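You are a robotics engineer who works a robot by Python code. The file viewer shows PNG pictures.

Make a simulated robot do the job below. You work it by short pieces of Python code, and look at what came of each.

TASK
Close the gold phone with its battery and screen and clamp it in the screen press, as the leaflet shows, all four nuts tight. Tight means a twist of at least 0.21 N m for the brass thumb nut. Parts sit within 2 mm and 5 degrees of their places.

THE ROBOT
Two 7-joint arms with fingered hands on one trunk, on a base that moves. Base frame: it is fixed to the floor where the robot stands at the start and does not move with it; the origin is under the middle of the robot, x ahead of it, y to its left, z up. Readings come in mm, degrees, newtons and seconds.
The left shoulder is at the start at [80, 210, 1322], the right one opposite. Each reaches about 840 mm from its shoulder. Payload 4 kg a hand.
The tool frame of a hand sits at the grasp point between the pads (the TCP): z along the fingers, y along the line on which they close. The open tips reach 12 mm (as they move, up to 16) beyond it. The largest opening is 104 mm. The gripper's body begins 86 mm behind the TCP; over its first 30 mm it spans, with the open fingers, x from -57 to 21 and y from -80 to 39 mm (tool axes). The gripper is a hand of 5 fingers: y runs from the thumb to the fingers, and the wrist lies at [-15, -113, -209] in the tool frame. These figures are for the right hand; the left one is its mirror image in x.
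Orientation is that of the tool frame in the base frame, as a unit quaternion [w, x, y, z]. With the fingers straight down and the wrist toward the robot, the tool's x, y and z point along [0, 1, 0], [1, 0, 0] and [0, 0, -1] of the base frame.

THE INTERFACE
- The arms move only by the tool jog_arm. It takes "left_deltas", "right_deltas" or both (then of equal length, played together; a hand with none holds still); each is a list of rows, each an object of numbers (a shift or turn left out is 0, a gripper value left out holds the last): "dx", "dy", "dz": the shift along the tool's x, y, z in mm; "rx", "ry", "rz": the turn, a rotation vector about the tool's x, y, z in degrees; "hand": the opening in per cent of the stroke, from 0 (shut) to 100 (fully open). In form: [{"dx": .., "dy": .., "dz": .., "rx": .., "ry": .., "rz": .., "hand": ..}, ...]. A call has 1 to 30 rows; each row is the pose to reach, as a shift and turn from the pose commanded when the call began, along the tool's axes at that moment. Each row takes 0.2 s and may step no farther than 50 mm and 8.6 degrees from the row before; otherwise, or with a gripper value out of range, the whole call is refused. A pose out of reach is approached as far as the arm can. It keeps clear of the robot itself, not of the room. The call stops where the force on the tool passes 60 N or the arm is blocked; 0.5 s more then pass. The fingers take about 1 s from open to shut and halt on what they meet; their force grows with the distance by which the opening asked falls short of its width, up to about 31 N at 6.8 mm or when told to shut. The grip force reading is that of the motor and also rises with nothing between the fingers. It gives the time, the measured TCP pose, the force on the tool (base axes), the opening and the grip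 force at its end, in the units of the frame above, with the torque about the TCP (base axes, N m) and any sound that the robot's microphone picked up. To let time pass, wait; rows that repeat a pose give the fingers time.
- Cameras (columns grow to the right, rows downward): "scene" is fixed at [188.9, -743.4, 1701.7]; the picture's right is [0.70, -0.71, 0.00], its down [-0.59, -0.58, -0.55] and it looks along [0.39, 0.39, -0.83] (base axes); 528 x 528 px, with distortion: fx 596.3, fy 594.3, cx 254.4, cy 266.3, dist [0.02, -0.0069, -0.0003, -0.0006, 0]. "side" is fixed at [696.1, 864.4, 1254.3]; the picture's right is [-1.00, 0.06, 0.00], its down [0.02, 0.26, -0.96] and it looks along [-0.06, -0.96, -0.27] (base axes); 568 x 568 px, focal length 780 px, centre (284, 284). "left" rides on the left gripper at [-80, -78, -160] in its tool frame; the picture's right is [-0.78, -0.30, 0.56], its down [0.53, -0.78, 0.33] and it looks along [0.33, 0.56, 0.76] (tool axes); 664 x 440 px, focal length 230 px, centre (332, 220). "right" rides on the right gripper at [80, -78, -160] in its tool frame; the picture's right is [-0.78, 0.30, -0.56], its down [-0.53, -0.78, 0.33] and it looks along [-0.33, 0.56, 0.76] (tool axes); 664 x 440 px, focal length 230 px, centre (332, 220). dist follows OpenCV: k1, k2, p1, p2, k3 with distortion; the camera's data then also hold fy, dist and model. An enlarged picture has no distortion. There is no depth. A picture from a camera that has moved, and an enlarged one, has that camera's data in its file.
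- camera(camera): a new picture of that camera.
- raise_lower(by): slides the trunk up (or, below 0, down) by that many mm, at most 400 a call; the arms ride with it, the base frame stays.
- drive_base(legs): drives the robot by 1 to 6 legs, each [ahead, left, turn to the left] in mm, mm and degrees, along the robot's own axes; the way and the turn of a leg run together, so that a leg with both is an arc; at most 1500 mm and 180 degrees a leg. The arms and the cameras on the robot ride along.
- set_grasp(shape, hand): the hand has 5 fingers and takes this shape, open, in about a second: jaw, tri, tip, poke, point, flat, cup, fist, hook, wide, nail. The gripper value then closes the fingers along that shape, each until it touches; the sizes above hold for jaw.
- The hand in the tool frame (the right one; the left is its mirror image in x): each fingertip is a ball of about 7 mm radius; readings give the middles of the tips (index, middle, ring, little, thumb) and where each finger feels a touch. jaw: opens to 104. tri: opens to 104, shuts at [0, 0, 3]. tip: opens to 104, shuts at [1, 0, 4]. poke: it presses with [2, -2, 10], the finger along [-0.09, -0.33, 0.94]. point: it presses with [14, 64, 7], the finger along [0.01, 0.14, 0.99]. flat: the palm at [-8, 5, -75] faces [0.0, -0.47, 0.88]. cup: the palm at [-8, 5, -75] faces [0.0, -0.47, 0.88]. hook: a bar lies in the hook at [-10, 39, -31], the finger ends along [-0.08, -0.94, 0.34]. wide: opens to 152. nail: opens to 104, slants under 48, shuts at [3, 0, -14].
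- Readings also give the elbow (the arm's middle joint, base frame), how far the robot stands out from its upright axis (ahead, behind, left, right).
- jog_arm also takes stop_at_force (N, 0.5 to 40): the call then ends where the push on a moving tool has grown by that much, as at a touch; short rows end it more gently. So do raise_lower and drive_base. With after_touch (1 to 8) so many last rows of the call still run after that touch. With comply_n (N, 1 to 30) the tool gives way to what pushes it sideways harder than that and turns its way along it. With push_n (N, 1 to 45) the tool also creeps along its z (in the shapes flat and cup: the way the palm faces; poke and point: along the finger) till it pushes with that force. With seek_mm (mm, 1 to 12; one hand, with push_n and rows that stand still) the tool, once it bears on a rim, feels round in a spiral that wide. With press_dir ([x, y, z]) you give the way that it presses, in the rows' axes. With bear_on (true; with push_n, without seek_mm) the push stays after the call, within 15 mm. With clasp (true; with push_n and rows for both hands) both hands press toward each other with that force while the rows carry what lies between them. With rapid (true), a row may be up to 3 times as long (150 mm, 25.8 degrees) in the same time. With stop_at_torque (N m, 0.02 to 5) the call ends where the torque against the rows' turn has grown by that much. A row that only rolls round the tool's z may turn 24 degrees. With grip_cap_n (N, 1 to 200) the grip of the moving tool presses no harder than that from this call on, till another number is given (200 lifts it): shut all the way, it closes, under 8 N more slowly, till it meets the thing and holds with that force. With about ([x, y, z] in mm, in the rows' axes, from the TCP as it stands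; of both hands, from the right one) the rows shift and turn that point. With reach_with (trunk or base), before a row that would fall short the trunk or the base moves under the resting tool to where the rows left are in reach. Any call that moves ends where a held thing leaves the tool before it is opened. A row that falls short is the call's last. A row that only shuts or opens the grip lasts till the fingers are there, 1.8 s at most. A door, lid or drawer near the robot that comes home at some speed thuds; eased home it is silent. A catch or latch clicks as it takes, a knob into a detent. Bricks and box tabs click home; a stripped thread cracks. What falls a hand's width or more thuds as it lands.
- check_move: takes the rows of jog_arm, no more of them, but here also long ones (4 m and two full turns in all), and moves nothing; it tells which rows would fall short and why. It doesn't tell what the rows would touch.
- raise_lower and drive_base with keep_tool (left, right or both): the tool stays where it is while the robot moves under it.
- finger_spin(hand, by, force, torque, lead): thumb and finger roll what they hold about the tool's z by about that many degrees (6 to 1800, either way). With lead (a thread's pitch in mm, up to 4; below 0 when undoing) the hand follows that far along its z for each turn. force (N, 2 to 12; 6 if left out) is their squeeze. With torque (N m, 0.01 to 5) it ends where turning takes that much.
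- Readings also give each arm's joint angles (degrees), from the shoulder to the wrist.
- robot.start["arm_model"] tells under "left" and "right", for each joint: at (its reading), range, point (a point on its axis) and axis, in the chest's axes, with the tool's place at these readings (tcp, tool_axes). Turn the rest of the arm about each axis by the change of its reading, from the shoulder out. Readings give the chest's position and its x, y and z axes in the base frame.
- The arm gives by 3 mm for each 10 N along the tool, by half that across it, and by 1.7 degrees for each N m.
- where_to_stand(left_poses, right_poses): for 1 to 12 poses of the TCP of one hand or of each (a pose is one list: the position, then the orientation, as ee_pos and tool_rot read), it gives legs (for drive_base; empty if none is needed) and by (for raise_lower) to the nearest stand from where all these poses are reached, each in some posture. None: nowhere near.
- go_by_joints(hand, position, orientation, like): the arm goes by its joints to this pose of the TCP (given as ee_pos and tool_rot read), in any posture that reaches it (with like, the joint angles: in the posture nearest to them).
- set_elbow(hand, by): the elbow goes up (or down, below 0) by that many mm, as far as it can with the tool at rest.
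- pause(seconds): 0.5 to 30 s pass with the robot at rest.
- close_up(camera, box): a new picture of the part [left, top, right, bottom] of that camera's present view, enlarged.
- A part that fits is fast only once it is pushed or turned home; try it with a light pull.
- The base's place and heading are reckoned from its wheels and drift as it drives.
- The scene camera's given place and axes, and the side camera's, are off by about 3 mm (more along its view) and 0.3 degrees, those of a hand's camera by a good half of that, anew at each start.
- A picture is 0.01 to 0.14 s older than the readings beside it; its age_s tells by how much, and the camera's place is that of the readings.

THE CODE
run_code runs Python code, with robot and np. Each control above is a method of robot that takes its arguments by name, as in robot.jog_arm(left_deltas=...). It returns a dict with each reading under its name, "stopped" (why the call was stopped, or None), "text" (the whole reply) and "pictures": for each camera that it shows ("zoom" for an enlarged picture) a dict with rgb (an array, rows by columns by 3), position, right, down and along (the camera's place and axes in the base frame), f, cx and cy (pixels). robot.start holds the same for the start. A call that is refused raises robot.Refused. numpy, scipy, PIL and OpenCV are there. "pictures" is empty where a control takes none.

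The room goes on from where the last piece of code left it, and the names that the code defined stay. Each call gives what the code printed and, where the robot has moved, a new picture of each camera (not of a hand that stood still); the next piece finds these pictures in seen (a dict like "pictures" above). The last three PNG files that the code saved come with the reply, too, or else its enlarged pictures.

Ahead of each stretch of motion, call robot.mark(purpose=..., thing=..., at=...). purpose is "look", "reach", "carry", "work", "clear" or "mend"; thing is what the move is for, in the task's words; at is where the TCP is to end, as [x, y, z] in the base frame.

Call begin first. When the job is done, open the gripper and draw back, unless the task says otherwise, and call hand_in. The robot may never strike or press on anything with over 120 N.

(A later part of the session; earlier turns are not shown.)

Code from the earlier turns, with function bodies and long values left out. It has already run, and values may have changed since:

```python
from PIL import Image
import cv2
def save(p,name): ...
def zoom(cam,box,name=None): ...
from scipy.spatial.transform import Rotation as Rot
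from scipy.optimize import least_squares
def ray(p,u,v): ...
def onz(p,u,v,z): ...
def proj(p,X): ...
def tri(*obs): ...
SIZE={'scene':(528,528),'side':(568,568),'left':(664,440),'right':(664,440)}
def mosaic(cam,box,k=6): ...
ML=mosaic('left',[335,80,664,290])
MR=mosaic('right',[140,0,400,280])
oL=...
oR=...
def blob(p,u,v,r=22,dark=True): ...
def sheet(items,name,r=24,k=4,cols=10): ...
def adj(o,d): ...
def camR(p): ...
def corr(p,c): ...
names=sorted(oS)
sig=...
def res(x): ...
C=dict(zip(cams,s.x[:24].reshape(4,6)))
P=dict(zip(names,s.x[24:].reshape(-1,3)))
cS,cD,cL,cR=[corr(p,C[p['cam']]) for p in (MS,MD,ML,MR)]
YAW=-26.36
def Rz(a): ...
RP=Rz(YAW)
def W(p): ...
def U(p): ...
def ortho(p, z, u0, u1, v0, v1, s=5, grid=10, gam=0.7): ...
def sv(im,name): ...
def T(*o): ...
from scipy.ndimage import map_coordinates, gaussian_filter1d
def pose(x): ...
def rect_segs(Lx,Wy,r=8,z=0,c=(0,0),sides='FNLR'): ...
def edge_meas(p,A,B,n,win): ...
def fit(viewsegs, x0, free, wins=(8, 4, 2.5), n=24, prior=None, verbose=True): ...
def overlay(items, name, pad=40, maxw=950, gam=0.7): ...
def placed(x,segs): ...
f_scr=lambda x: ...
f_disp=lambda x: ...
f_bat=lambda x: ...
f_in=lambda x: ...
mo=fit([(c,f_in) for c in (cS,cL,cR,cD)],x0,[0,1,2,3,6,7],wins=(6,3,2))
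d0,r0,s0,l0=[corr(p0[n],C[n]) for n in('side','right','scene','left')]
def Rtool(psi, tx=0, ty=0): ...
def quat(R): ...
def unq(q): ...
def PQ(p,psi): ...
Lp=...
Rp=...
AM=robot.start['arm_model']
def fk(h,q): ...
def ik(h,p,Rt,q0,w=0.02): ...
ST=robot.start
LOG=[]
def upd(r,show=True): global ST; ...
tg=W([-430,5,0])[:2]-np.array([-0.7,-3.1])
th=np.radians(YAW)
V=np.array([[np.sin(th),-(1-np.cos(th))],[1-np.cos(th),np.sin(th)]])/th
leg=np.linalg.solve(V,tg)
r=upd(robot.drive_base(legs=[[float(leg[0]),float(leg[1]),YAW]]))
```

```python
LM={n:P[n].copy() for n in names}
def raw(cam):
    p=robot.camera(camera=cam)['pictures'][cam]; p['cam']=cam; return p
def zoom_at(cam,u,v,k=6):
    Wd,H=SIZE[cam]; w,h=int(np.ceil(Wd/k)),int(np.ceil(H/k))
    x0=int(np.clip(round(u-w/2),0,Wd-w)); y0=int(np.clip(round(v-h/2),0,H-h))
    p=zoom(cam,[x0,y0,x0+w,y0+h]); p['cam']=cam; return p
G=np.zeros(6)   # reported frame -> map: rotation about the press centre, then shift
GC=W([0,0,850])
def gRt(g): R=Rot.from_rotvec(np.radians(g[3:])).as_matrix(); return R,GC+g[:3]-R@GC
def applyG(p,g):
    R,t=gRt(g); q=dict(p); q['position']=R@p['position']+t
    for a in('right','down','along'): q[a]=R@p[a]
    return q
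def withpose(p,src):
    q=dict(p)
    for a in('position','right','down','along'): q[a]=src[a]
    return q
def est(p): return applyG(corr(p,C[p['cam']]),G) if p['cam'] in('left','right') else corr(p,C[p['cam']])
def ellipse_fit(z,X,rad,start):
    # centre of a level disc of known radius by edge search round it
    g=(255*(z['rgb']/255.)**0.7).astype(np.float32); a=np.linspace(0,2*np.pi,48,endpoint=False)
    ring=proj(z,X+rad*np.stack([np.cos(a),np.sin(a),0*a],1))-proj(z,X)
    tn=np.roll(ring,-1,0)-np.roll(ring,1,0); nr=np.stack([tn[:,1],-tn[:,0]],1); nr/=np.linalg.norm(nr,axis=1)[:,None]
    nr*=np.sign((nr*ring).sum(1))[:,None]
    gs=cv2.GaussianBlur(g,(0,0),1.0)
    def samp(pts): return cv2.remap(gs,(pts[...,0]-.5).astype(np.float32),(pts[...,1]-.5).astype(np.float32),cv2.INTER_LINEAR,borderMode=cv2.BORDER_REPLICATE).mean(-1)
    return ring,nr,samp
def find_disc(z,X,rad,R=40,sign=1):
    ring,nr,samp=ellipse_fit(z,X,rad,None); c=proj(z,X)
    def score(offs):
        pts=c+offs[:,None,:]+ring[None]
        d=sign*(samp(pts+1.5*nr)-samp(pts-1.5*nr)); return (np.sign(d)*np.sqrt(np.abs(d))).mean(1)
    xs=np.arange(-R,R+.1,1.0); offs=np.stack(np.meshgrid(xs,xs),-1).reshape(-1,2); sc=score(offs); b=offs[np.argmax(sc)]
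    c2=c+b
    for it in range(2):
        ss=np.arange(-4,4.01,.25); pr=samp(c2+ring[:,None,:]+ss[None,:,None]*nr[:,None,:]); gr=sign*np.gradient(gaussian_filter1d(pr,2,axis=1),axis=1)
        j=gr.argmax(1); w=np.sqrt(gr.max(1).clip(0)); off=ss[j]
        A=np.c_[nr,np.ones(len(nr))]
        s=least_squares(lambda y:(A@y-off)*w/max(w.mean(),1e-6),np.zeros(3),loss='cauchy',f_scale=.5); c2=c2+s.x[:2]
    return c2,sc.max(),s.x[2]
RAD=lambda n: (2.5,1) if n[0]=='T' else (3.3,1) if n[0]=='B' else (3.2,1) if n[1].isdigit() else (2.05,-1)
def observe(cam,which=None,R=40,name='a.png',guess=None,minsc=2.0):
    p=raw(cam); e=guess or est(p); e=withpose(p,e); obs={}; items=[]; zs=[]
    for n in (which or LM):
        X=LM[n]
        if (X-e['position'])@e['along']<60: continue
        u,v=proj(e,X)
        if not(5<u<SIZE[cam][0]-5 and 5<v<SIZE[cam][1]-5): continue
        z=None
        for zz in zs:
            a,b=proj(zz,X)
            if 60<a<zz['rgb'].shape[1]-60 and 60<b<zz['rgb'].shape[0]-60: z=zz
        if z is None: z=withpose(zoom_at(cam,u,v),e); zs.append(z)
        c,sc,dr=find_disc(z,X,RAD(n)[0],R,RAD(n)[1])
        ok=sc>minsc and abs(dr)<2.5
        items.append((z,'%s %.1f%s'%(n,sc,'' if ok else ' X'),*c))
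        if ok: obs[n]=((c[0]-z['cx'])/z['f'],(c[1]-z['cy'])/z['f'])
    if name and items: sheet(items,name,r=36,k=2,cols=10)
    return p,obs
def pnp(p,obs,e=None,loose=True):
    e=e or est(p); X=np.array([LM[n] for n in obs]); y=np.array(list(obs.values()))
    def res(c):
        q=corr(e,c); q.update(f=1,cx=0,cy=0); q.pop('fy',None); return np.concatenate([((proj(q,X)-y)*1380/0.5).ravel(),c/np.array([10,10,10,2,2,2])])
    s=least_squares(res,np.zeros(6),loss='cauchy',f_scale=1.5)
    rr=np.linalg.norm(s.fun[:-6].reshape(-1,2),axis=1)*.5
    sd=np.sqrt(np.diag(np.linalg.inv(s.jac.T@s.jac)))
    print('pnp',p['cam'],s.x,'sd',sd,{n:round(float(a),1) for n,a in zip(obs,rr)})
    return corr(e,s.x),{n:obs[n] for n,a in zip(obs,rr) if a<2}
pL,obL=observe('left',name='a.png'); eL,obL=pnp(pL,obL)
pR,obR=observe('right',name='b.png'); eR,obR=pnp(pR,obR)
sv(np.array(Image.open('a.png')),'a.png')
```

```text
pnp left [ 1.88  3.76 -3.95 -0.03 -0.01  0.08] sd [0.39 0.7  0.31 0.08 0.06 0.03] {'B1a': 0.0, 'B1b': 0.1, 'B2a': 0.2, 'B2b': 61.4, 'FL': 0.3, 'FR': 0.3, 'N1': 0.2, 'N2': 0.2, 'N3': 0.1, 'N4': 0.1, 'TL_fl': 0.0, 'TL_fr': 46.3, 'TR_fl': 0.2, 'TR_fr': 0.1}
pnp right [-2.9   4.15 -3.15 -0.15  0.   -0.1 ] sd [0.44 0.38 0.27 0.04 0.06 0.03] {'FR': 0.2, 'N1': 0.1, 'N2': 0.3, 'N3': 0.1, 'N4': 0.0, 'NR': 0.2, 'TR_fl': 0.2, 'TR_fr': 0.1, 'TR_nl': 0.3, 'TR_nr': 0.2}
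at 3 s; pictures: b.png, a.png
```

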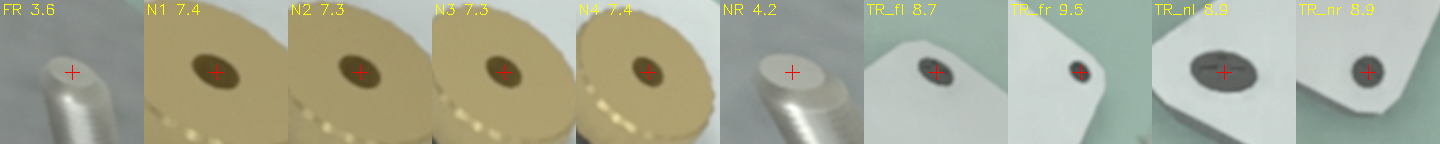

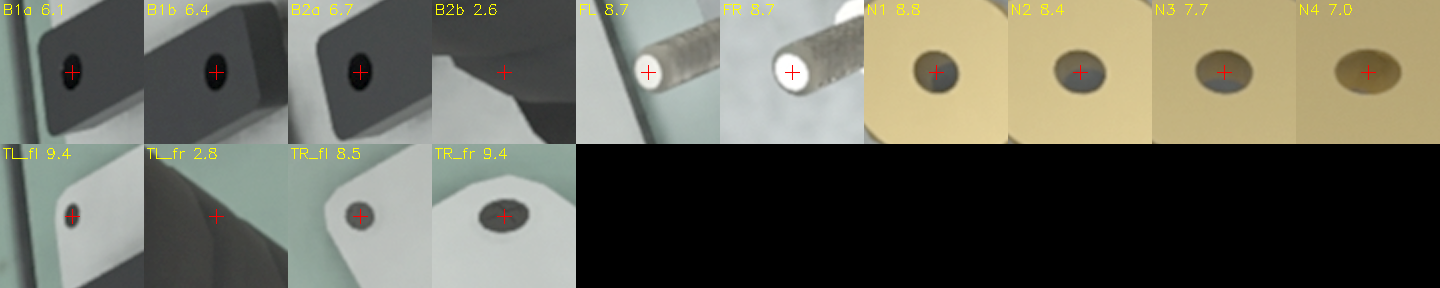

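```python
CAL=[]
def addcal(p,obs,stand=1):
    q={a:np.array(p[a]) for a in('position','right','down','along')}; q['cam']=p['cam']
    CAL.append((q,np.array([LM[n] for n in obs]),np.array(list(obs.values())),stand))
for M_,o in((ML,oL),(MR,oR)): addcal(M_,{n:((u-M_['cx'])/M_['f'],(v-M_['cy'])/M_['f']) for n,(u,v) in o.items()},0)
addcal(pL,obL); addcal(pR,obR)
def solvecal(show=True):
    global G,NUIS
    n=len(CAL)
    def res(x):
        g1=np.array([x[0],x[1],x[2],0,0,x[3]]); g0=np.array([x[4],x[5],x[2],0,0,x[6]]); c={'left':x[7:13],'right':x[13:19]}; nu=x[19:].reshape(n,6); r=[]
        for (p,X,y,st),d in zip(CAL,nu):
            q=corr(applyG(corr(p,c[p['cam']]),g1 if st else g0),d); q.update(f=1,cx=0,cy=0)
            r.append(((proj(q,X)-y)*1380/.4).ravel()); r.append(d/np.array([.3,.3,.3,.05,.05,.05]))
        r+= [x[:7]/np.array([20,20,3,1,3,3,.3]),c['left']/sig['left'],c['right']/sig['right']]
        return np.concatenate(r)
    s=least_squares(res,np.zeros(19+6*n)); x=s.x; sd=np.sqrt(np.diag(np.linalg.inv(s.jac.T@s.jac)))
    G=np.array([x[0],x[1],x[2],0,0,x[3]]); C['left']=x[7:13]; C['right']=x[13:19]; NUIS=x[19:].reshape(n,6)
    if show: print('G',x[:7],sd[:4],'\nCl',x[7:13],sd[7:13],'\nCr',x[13:19],sd[13:19],'\nlast nuis',NUIS[-3:] if show is True else NUIS)
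solvecal('all')
def tool(h,r=None):
    r=r or ST; R,t=gRt(G); return U(R@np.array(r[h+'_ee_pos'])+t),RP.T@R@unq(r[h+'_tool_rot'])
def psi_of(R): return np.degrees(np.arctan2(R[1,1],R[0,1]))
def tilt_of(R): return np.degrees(R[:2,2])
def rep(p):
    R,t=gRt(G); return [round(float(v),1) for v in R.T@(W(p)-t)]
def show(h,r=None):
    r=r or ST; p,R=tool(h,r)
    print(h,'t',r['time_s'],'tcp',p,'psi %.2f'%psi_of(R),'tilt',tilt_of(R),'F',RP.T@np.array(r[h+'_force']),'T',RP.T@np.array(r[h+'_wrist_torque']),'gap',r[h+'_finger_gap'],'grip',r[h+'_grasp_force'],'stop',r['stopped'])
    print('   tips',r[h+'_fingertips'],'q',r[h+'_joint angles'],{k:v for k,v in r.items() if ('touch' in k and h in k) or 'sound' in k or 'heard' in k})
show('left');show('right')
```

```text
G [-4.92  2.71  0.49 -0.03  0.25  0.31  0.01] [1.35 1.24 1.42 0.11] 
Cl [-0.5   1.21 -0.6   0.04  0.09  0.06] [1.19 1.18 1.53 0.07 0.05 0.09] 
Cr [ 1.02 -0.28  2.06 -0.11 -0.17 -0.06] [1.22 1.16 1.54 0.07 0.05 0.09] 
last nuis [[-0.06  0.23  0.32  0.01  0.02 -0.  ]
 [ 0.4   0.04 -0.19  0.04  0.01  0.06]
 [ 0.04 -0.19 -0.32 -0.01 -0.01  0.01]
 [-0.37 -0.05  0.21 -0.05 -0.03 -0.06]]
left t 2.6 tcp [ 132.02  -97.17 1141.39] psi -0.08 tilt [-0.1   0.06] F [-0.45  0.    0.3 ] T [0.   0.   0.04] gap 103.5 grip 0.0 stop None
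   tips [[-5.5, 58.1, 3.4], [11.3, 58.1, 4.2], [27.8, 60.7, -0.5], [43.4, 57.3, -19.6], [-0.7, -59.1, 1.9]] q [-27.8, 61.3, -19.7, 68.2, -6.6, -99.3, 39.3] {}
right t 2.6 tcp [-134.69 -385.23 1053.29] psi -0.17 tilt [-0.13  0.22] F [0.18 0.31 0.4 ] T [ 0.   -0.01 -0.02] gap 103.5 grip 0.1 stop None
   tips [[5.2, 57.9, 3.1], [-10.7, 58.0, 4.0], [-27.8, 59.1, -0.4], [-43.8, 57.0, -19.2], [-0.2, -59.4, 1.9]] q [63.4, 11.3, -1.6, 127.8, 36.0, -114.6, -39.2] {}
at 3 s; pictures: none, as the robot has not moved
```

```python
robot.mark(purpose='reach',thing='blue mould of the screen press',at=rep([16,340,838]))
r=upd(robot.set_grasp(shape='tri',hand='left')); print(r['text'][:900]); show('left')
a=zoom('side',[195,55,305,165],'a.png'); b=zoom('left',[250,160,400,260],'b.png'); c=zoom('left',[300,290,410,365],'c.png')
```

```text
time_s: 3.5
left_ee_pos: [675.1, -509.9, 1141.0]
left_tool_rot: [-0.001, 0.85, 0.527, 0.0]
left_force: [-0.4, 0.0, -0.1]
left_wrist_torque: [-0.02, 0.03, -0.01]
left_finger_gap: 102.0
left_grasp_force: 0.0
left_shape: tri
left_fingertips: [[-8.9, 58.1, 3.4], [9.6, 58.6, 4.7], [25.4, -7.7, -49.5], [35.7, -8.8, -56.2], [0.0, -60.2, 1.6]]
left_joint angles: [-27.8, 61.3, -19.8, 68.1, -6.7, -99.3, 39.3]
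left_elbow: [532.8, -215.9, 1165.7]
right_ee_pos: [308.1, -649.9, 1053.0]
right_tool_rot: [-0.002, 0.85, 0.526, 0.001]
right_force: [0.2, -0.8, -0.3]
right_wrist_torque: [-0.03, 0.03, -0.03]
right_finger_gap: 103.5
right_grasp_force: 0.0
right_shape: jaw
right_fingertips: [[5.2, 57.9, 3.1], [-10.7, 58.0, 4.0], [-27.8, 59.1, -0.4], [-43.8, 57.0, -19.2], [-0.2, -59.4, 1.9]]
right_joint angles: [63.5, 11.3, -1.6, 127.8, 36.0, -114.5, -39.2]
right_elbow: [192.2, -426.2, 1020.6]
trunk travel left 
left t 3.5 tcp [ 131.62  -96.81 1141.49] psi -0.08 tilt [-0.1   0.06] F [-0.36 -0.18 -0.1 ] T [-0.03  0.02 -0.01] gap 102.0 grip 0.0 stop None
   tips [[-8.9, 58.1, 3.4], [9.6, 58.6, 4.7], [25.4, -7.7, -49.5], [35.7, -8.8, -56.2], [0.0, -60.2, 1.6]] q [-27.8, 61.3, -19.8, 68.1, -6.7, -99.3, 39.3] {}
at 4 s; pictures: scene, side, a.png, b.png, c.png
```

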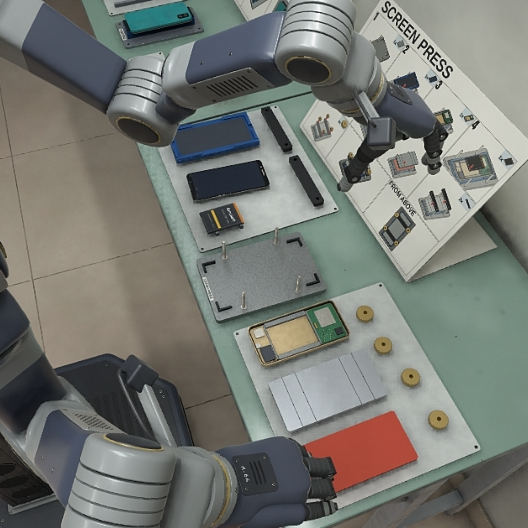

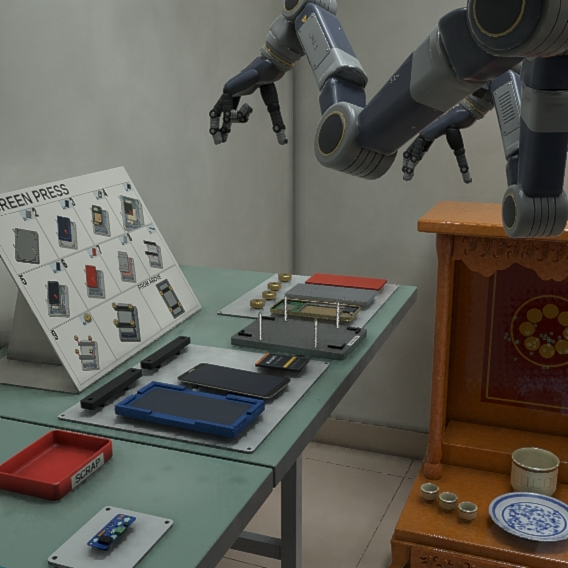

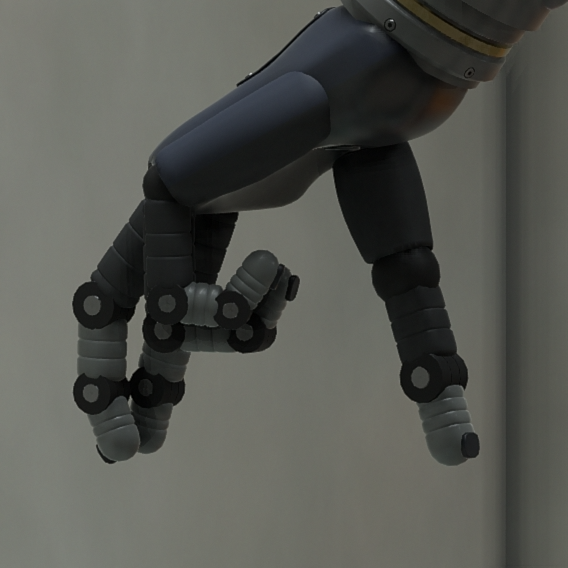

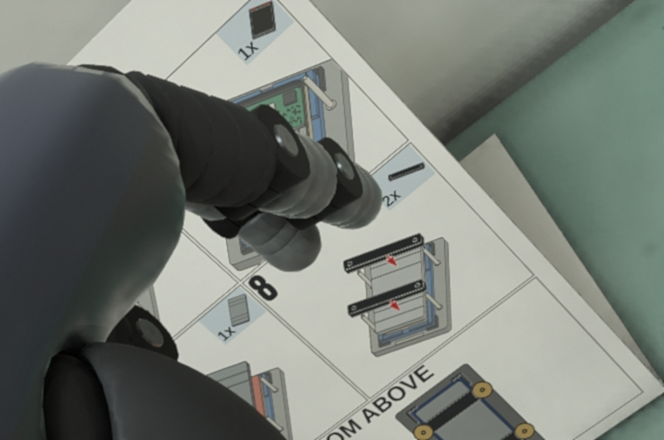

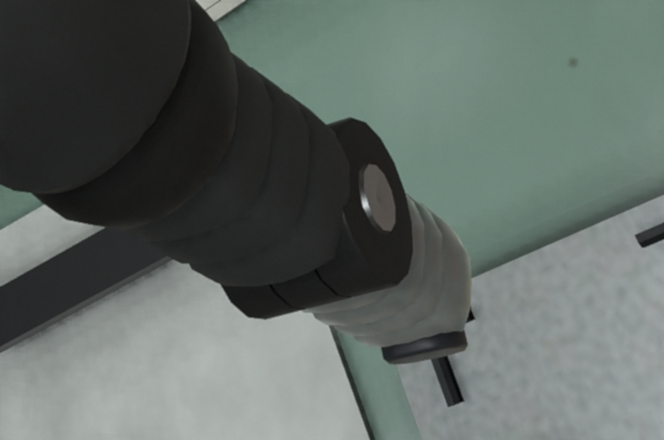

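```python
from scipy.special import comb
from scipy.spatial.transform import Slerp
def bez(ctrl,n=400):
    ctrl=np.array(ctrl,float); m=len(ctrl)-1; t=np.linspace(0,1,n)[:,None]
    return sum(comb(m,i)*t**i*(1-t)**(m-i)*ctrl[i] for i in range(m+1))
def rounded(pts,rad):
    pts=[np.array(p,float) for p in pts]; out=[pts[0][None]]
    for i in range(1,len(pts)-1):
        a,b,c=pts[i-1],pts[i],pts[i+1]; la,lc=np.linalg.norm(a-b),np.linalg.norm(c-b)
        r=rad[i-1] if hasattr(rad,'__len__') else rad
        ra=min(r,la*(1 if i==1 else .5)); rc=min(r,lc*(1 if i==len(pts)-2 else .5))
        out.append(bez([b+(a-b)/la*ra,b,b+(c-b)/lc*rc],30))
    out.append(pts[-1][None]); return np.vstack(out)
def plan(h,via,R1=None,hand=None,hand_win=(0,1),rot_win=(0,1),rad=60,vmax=42,acc=12,v0=6,v1=4,wmax=7.5,h0=None):
    p0,R0=tool(h); R1=R0 if R1 is None else R1
    c=rounded([p0]+list(via),rad); s=np.r_[0,np.cumsum(np.linalg.norm(np.diff(c,axis=0),axis=1))]; Ltot=s[-1]
    rv=Rot.from_matrix(R0.T@R1).as_rotvec(); ang=np.degrees(np.linalg.norm(rv))
    def sm(f,w): x=np.clip((f-w[0])/(w[1]-w[0]),0,1); return 0.5*x+0.5*x*x*(3-2*x)
    ss=np.linspace(0,Ltot,2000); f=ss/max(Ltot,1e-9)
    v=np.minimum(vmax,np.minimum(np.sqrt(v0**2+2*acc*ss),np.sqrt(v1**2+2*acc*(Ltot-ss))))
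    dt=np.maximum(np.diff(ss)/(0.5*(v[1:]+v[:-1])),np.diff(sm(f,rot_win))*ang/wmax); t=np.r_[0,np.cumsum(dt)]
    n=max(1,int(np.ceil(t[-1]))); fs=np.interp(np.arange(1,n+1)/n*t[-1],t,f); rows=[]
    if h0 is None: h0=HAND[h]
    for fi in fs:
        p=np.array([np.interp(fi*Ltot,s,c[:,j]) for j in range(3)]); d=R0.T@(p-p0); r=np.degrees(rv)*sm(fi,rot_win)
        row=dict(zip(('dx','dy','dz','rx','ry','rz'),[round(float(a),3) for a in np.r_[d,r]]))
        if hand is not None: row['hand']=round(float(h0+(hand-h0)*np.clip((fi-hand_win[0])/(hand_win[1]-hand_win[0]),0,1)),2)
        rows.append(row)
    return rows
HAND={'left':100,'right':100}
def jog(h,rows,**kw):
    r=upd(robot.jog_arm(**{h+'_deltas':rows},**kw))
    hs=[a['hand'] for a in rows if 'hand' in a]
    if hs: HAND[h]=hs[-1]
    show(h); ex=[l for l in r['text'].split('\n') if not l.startswith(('left_','right_','time_s','trunk','robot x','stands','chest'))]
    if ex: print('   ',ex)
    return r
def check(h,rows): print(len(rows),robot.check_move(**{h+'_deltas':rows})['text'])
mould=np.array([16.36,339.87,840.09,-0.83])
rows=plan('left',[[30,330,990],[16.4,339.9,880]],Rtool(-90.83),rot_win=(0,0.9),rad=150)
check('left',rows)
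```

```text
18 every row is in reach
left fingertips at the last pose, as now bent (base frame): [[731.0, -113.0, 878.0], [747.0, -122.0, 877.0], [791.0, -70.0, 931.0], [803.0, -75.0, 937.0], [793.0, -12.0, 879.0]]
at 4 s; pictures: scene, side
```

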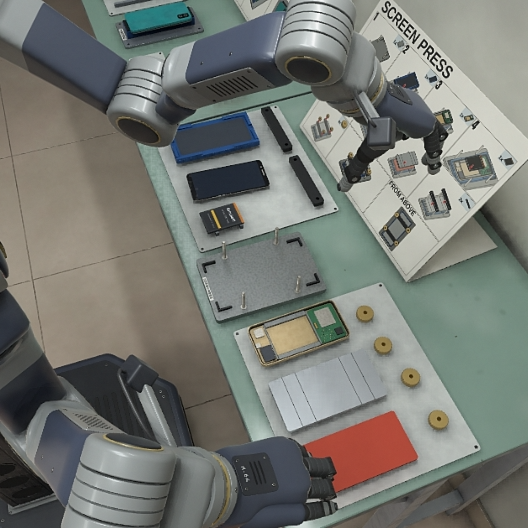

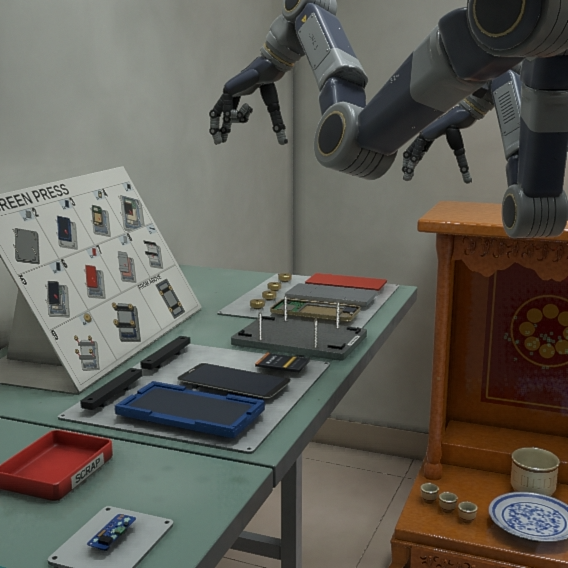

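```python
robot.mark(purpose='reach',thing='blue mould of the screen press',at=rep([16.4,339.9,841]))
r=jog('left',rows); print(U(r['left_elbow']),r['chest position'])
pL,obL=observe('left',name='a.png',minsc=3.2); eL,obL=pnp(pL,obL)
sv(np.array(Image.open('a.png')),'a.png')
```

```text
left t 7.6 tcp [ 15.57 342.04 879.69] psi -90.50 tilt [-0.2  -0.16] F [-0.54 -0.27 -1.2 ] T [ 0.02 -0.01  0.03] gap 102.0 grip 0.0 stop None
   tips [[-8.9, 58.1, 3.4], [9.6, 58.6, 4.7], [24.8, -7.5, -54.8], [35.7, -7.1, -62.1], [0.0, -60.2, 1.6]] q [39.0, 35.0, -13.3, 56.7, 41.3, -107.7, -112.8] {}
    ["left joints allow a turn about the tool's z of: [90.0, -300.0]"]
[-226.16  317.33 1067.1 ] [217.2, -167.5, 1321.0]
pnp left [-1.48 -0.12  2.21  0.05 -0.02 -0.04] sd [0.16 0.11 0.08 0.01 0.02 0.02] {'B1a': 0.5, 'FL': 0.2, 'FR': 52.6, 'N1': 0.0, 'N2': 0.1, 'N3': 54.3, 'N4': 0.1, 'NL': 24.2, 'NR': 55.4, 'TL_fl': 0.3, 'TL_nl': 0.6, 'TL_nr': 0.1, 'TR_fl': 0.2, 'TR_fr': 0.0, 'TR_nl': 0.5, 'TR_nr': 0.3}
at 8 s; pictures: scene, left, side, a.png
```

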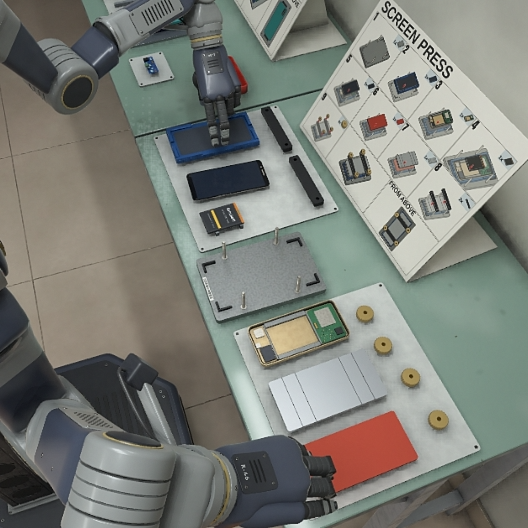

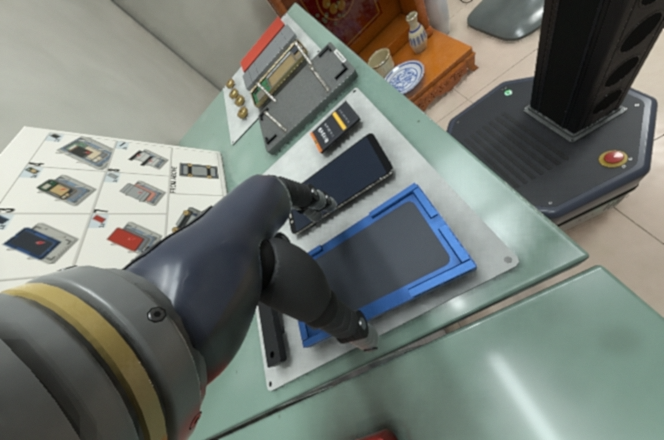

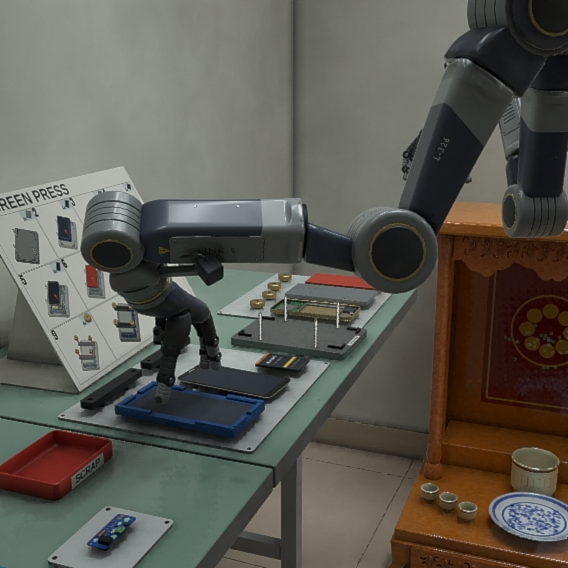

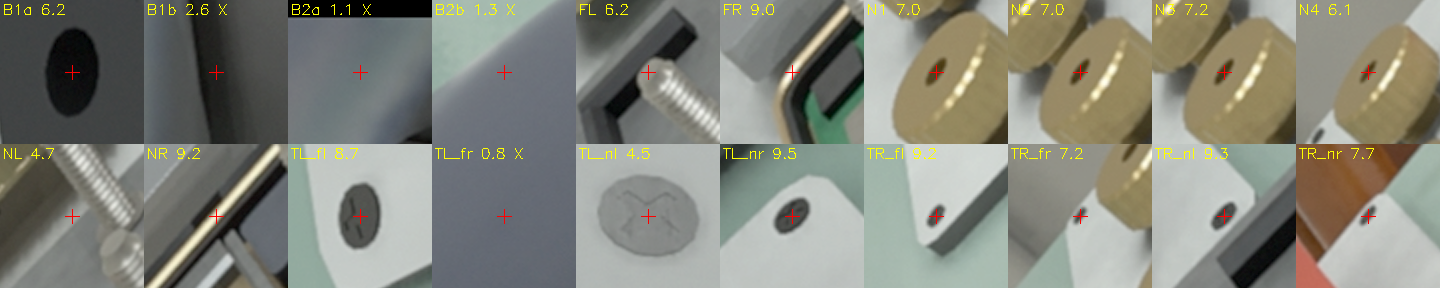

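```python
addcal(pL,obL); solvecal('all'); show('left')
def fixed_zoom(cam,Xp,k=6):
    p=est({**robot.start['pictures'][cam],'cam':cam}); u,v=proj(p,W(Xp)); return est(zoom_at(cam,u,v,k))
def draw_tips(h,z,pR=None,rads=(7.5,7.5,7,7,8.5)):
    p,R=pR or tool(h); im=(255*(z['rgb']/255.)**.7).astype(np.uint8); k=2; im=cv2.resize(im,None,fx=k,fy=k,interpolation=cv2.INTER_CUBIC)
    for t,rad in zip(ST[h+'_fingertips'],rads):
        X=W(p+R@np.array(t)); c=proj(z,X); rr=rad*z['f']/((X-z['position'])@z['along'])
        cv2.circle(im,tuple(int(v) for v in (c*k-.5)*16),int(rr*k*16),(255,0,255),1,cv2.LINE_AA,4)
    return im
p,R=tool('left')
zs=fixed_zoom('scene',p); zd=fixed_zoom('side',p)
sv(draw_tips('left',zs),'a.png'); sv(draw_tips('left',zd),'b.png')
```

```text
G [-5.77  1.4   0.5  -0.09 -0.24 -1.31 -0.04] [0.34 0.58 1.38 0.09] 
Cl [-1.6   2.    0.29  0.03  0.07  0.  ] [0.83 0.73 1.12 0.06 0.04 0.07] 
Cr [ 0.13 -1.31  1.88 -0.08 -0.19 -0.1 ] [1.02 0.6  1.35 0.06 0.05 0.07] 
last nuis [[-0.16  0.16  0.15  0.    0.02  0.  ]
 [ 0.4   0.03 -0.19  0.04  0.02  0.06]
 [-0.1  -0.22 -0.54 -0.02 -0.01  0.02]
 [-0.4  -0.07  0.21 -0.05 -0.03 -0.06]
 [ 0.2   0.13  0.39  0.02 -0.   -0.03]]
left t 7.6 tcp [ 15.69 340.46 879.7 ] psi -90.55 tilt [-0.2  -0.16] F [-0.54 -0.27 -1.2 ] T [ 0.02 -0.01  0.03] gap 102.0 grip 0.0 stop None
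   tips [[-8.9, 58.1, 3.4], [9.6, 58.6, 4.7], [24.8, -7.5, -54.8], [35.7, -7.1, -62.1], [0.0, -60.2, 1.6]] q [39.0, 35.0, -13.3, 56.7, 41.3, -107.7, -112.8] {}
at 8 s; pictures: a.png, b.png
```

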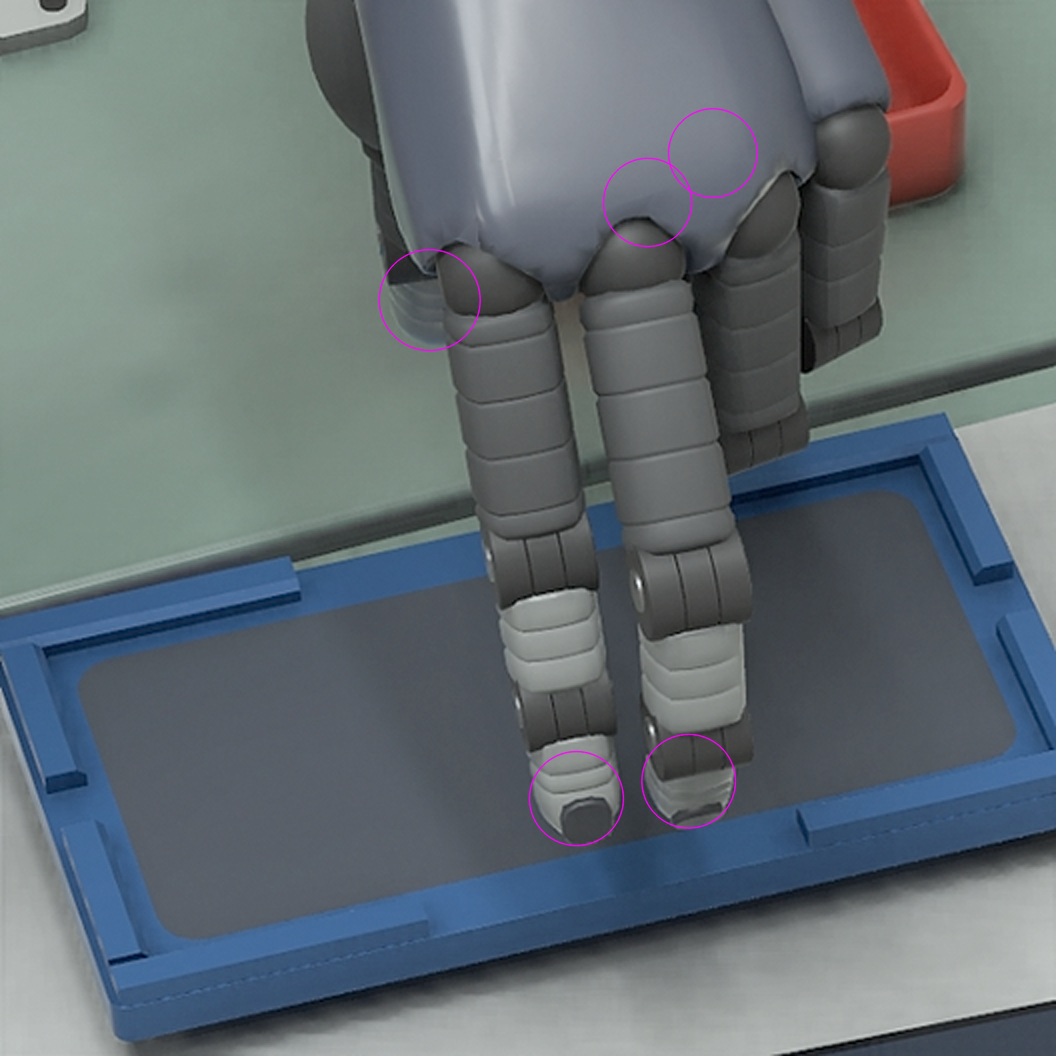

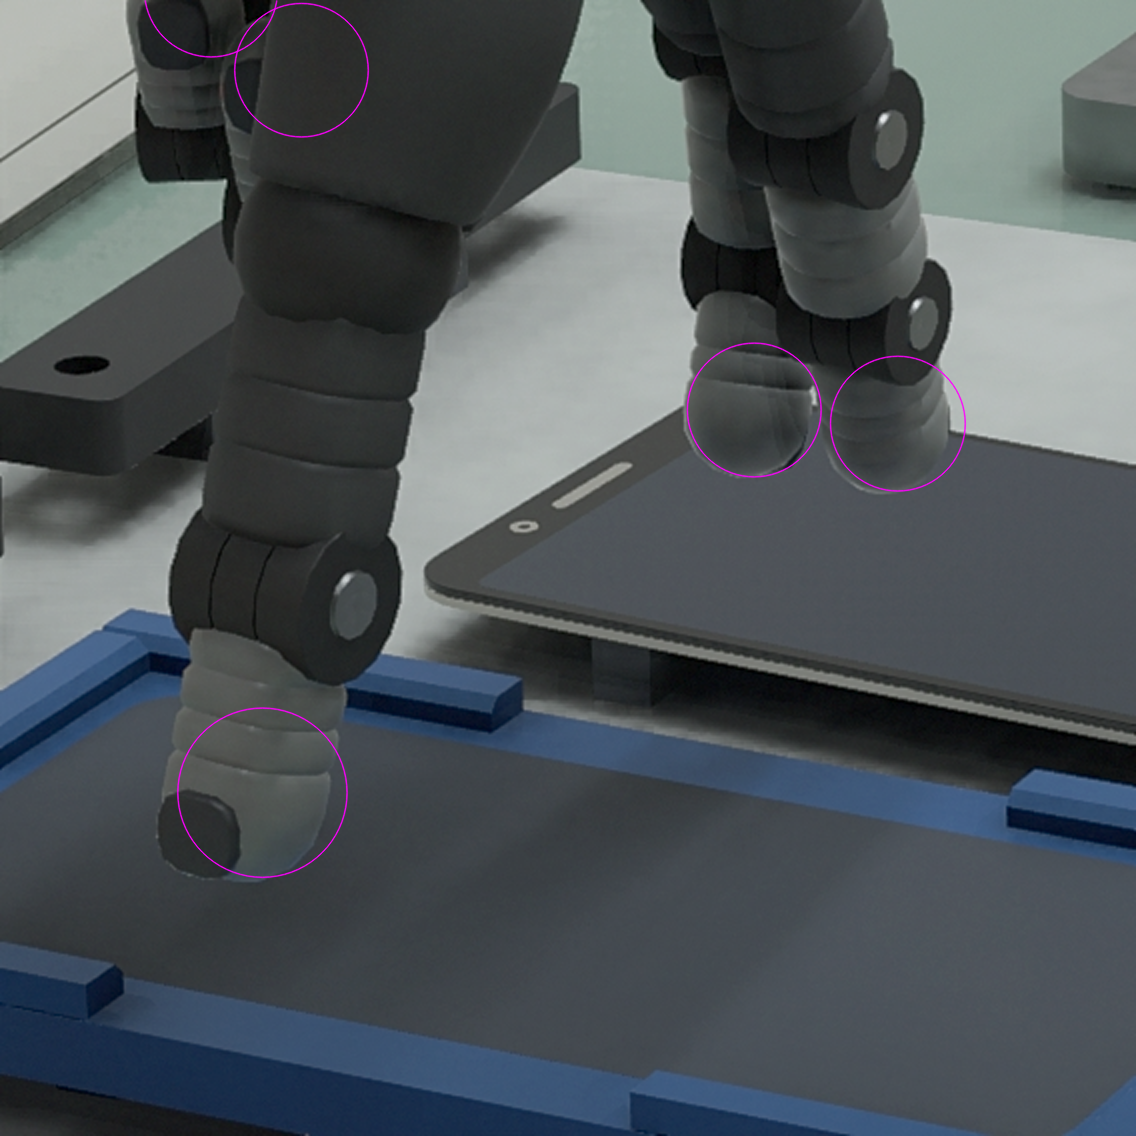

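```python
rows=plan('left',[[16.0,339.0,842.3]],Rtool(-90.83),acc=5,v0=4,v1=2)
rows.append({**rows[-1]}); rows.append({**rows[-1],'hand':0})
r=jog('left',rows,grip_cap_n=15)
p,R=tool('left')
zs=fixed_zoom('scene',p); zd=fixed_zoom('side',p)
sv(draw_tips('left',zs,rads=(7,7,7,7,8)),'a.png'); sv(draw_tips('left',zd,rads=(7,7,7,7,8)),'b.png')
```

```text
left t 10.8 tcp [ 15.81 338.41 842.8 ] psi -91.27 tilt [ 0.14 -0.09] F [ 0.63  0.09 -0.4 ] T [0.01 0.02 0.02] gap 85.7 grip 14.8 stop None
   tips [[-9.1, 50.4, 3.8], [9.1, 50.6, 4.3], [24.0, -6.6, -63.1], [36.1, -7.0, -69.0], [-0.3, -50.3, 3.0]] q [38.5, 34.2, -13.8, 51.1, 40.4, -102.1, -117.1] {'left_touch': [[-9.0, 45.1, 2.8], [9.1, 45.0, 3.4], None, None, [-0.3, -45.0, 3.0]]}
    ["left joints allow a turn about the tool's z of: [80.0, -280.0]"]
at 11 s; pictures: scene, left, side, a.png, b.png
```

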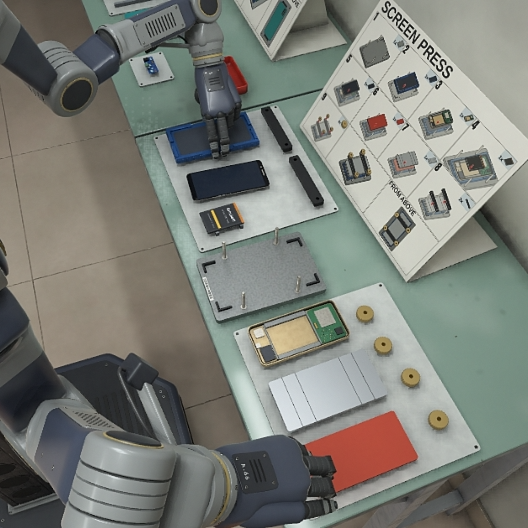

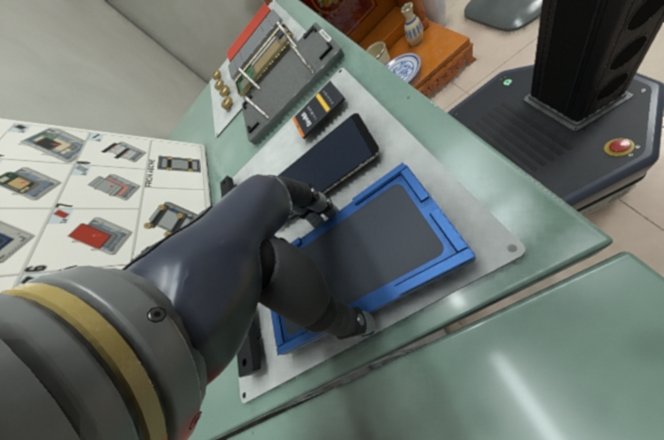

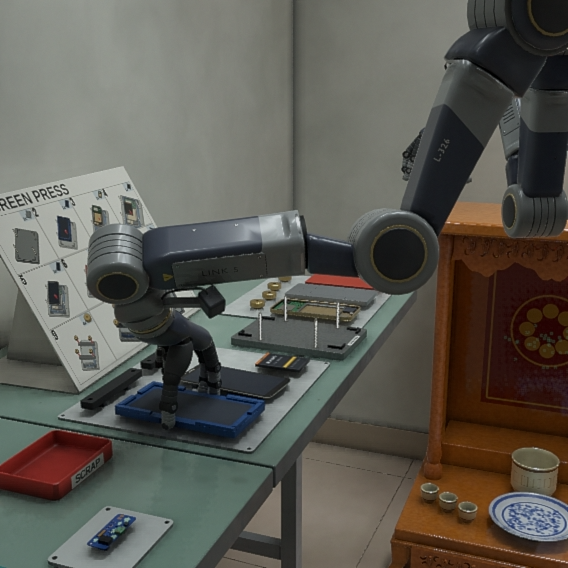

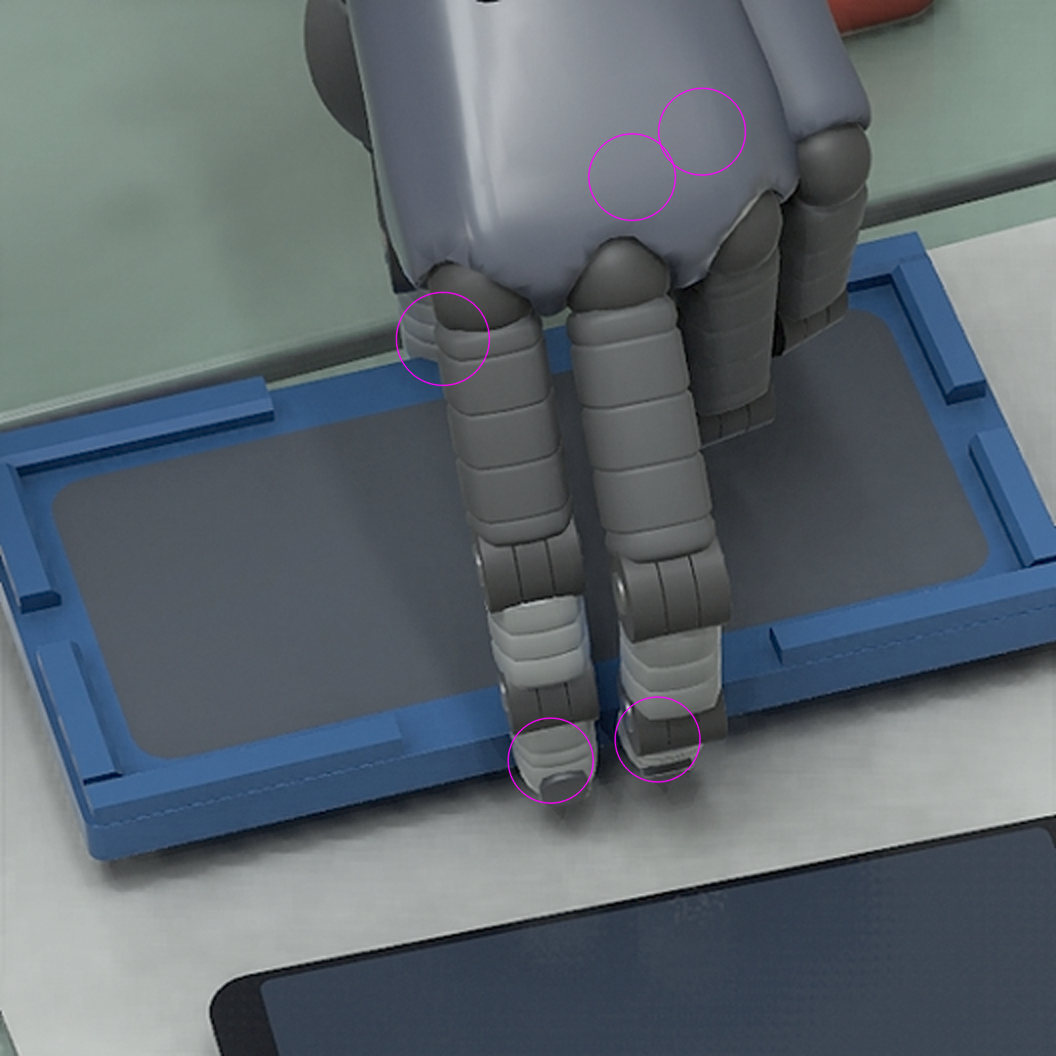

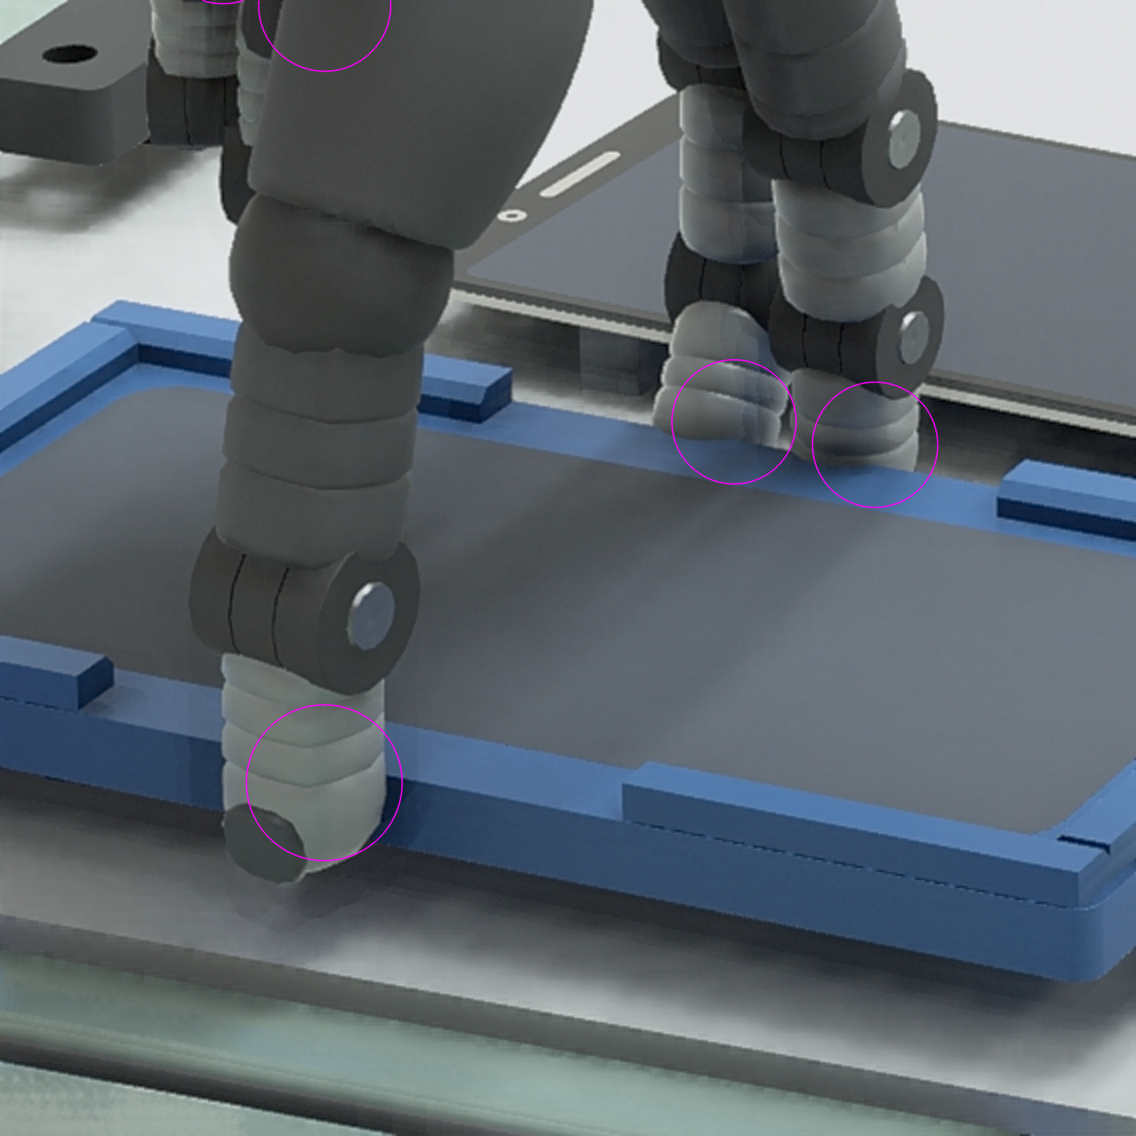

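```python
def fixed_view(cam,Xs,pad=8):
    p=est({**robot.start['pictures'][cam],'cam':cam}); uv=np.atleast_2d(proj(p,W(np.array(Xs))))
    lo=np.floor(uv.min(0)-pad).clip(0); hi=np.minimum(np.ceil(uv.max(0)+pad),SIZE[cam])
    return est(mosaic(cam,[lo[0],lo[1],hi[0],hi[1]]))
def corners(x,Lx,Wy): return [a for s in placed(x,rect_segs(Lx,Wy,0)) for a in s]
vS=fixed_view('scene',corners(mo,170,90)); vD=fixed_view('side',corners(mo,170,90))
mo2=fit([(vS,f_in),(vD,f_in)],mo,[0,1,2,3,4,5],wins=(6,3,2)); print(mo2)
def inhand(h,x):
    p,R=tool(h); Ro,t=pose(x); return R.T@(t-p),R.T@Ro
def tool_for(ih,x):
    Ro,t=pose(x); R=Ro@ih[1].T; return t-R@ih[0],R
def part_from(h,ih):
    p,R=tool(h); Ro=R@ih[1]; e=Rot.from_matrix(Ro).as_euler('ZYX',degrees=True); return np.r_[p+R@ih[0],e[0],e[2],e[1]]
ih=inhand('left',mo2); print(ih[0])
pt,Rt=tool_for(ih,[0,0,841.5+13,0,0,0]); print(pt,psi_of(Rt),tilt_of(Rt))
p,R=tool('left')
rows=plan('left',[[p[0],p[1],925],[pt[0],pt[1],925],pt],Rt,rad=[60,32],acc=7,v0=3,v1=2,vmax=36)
check('left',rows)
```

```text
[(24, -0.1, 0.1), (24, 0.1, 0.1), (15, -0.2, 0.2), (18, -0.1, 0.1), (24, 0.0, 0.1), (24, -0.1, 0.1), (10, -0.0, 0.0), (22, -0.0, 0.1)]
[ 15.84 340.19 840.1   -0.72   0.01  -0.01 147.99  67.93]
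[-0.02 -1.79  2.7 ]
[ -0.    -1.79 857.2 ] -90.55046469227283 [ 0.13 -0.09]
18 every row is in reach
left fingertips at the last pose, as now bent (base frame): [[571.0, -406.0, 852.0], [587.0, -414.0, 853.0], [625.0, -370.0, 920.0], [636.0, -376.0, 926.0], [624.0, -321.0, 854.0]]
at 11 s; pictures: scene, side, 148_zoom.png, 149_zoom.png, 150_zoom.png
```

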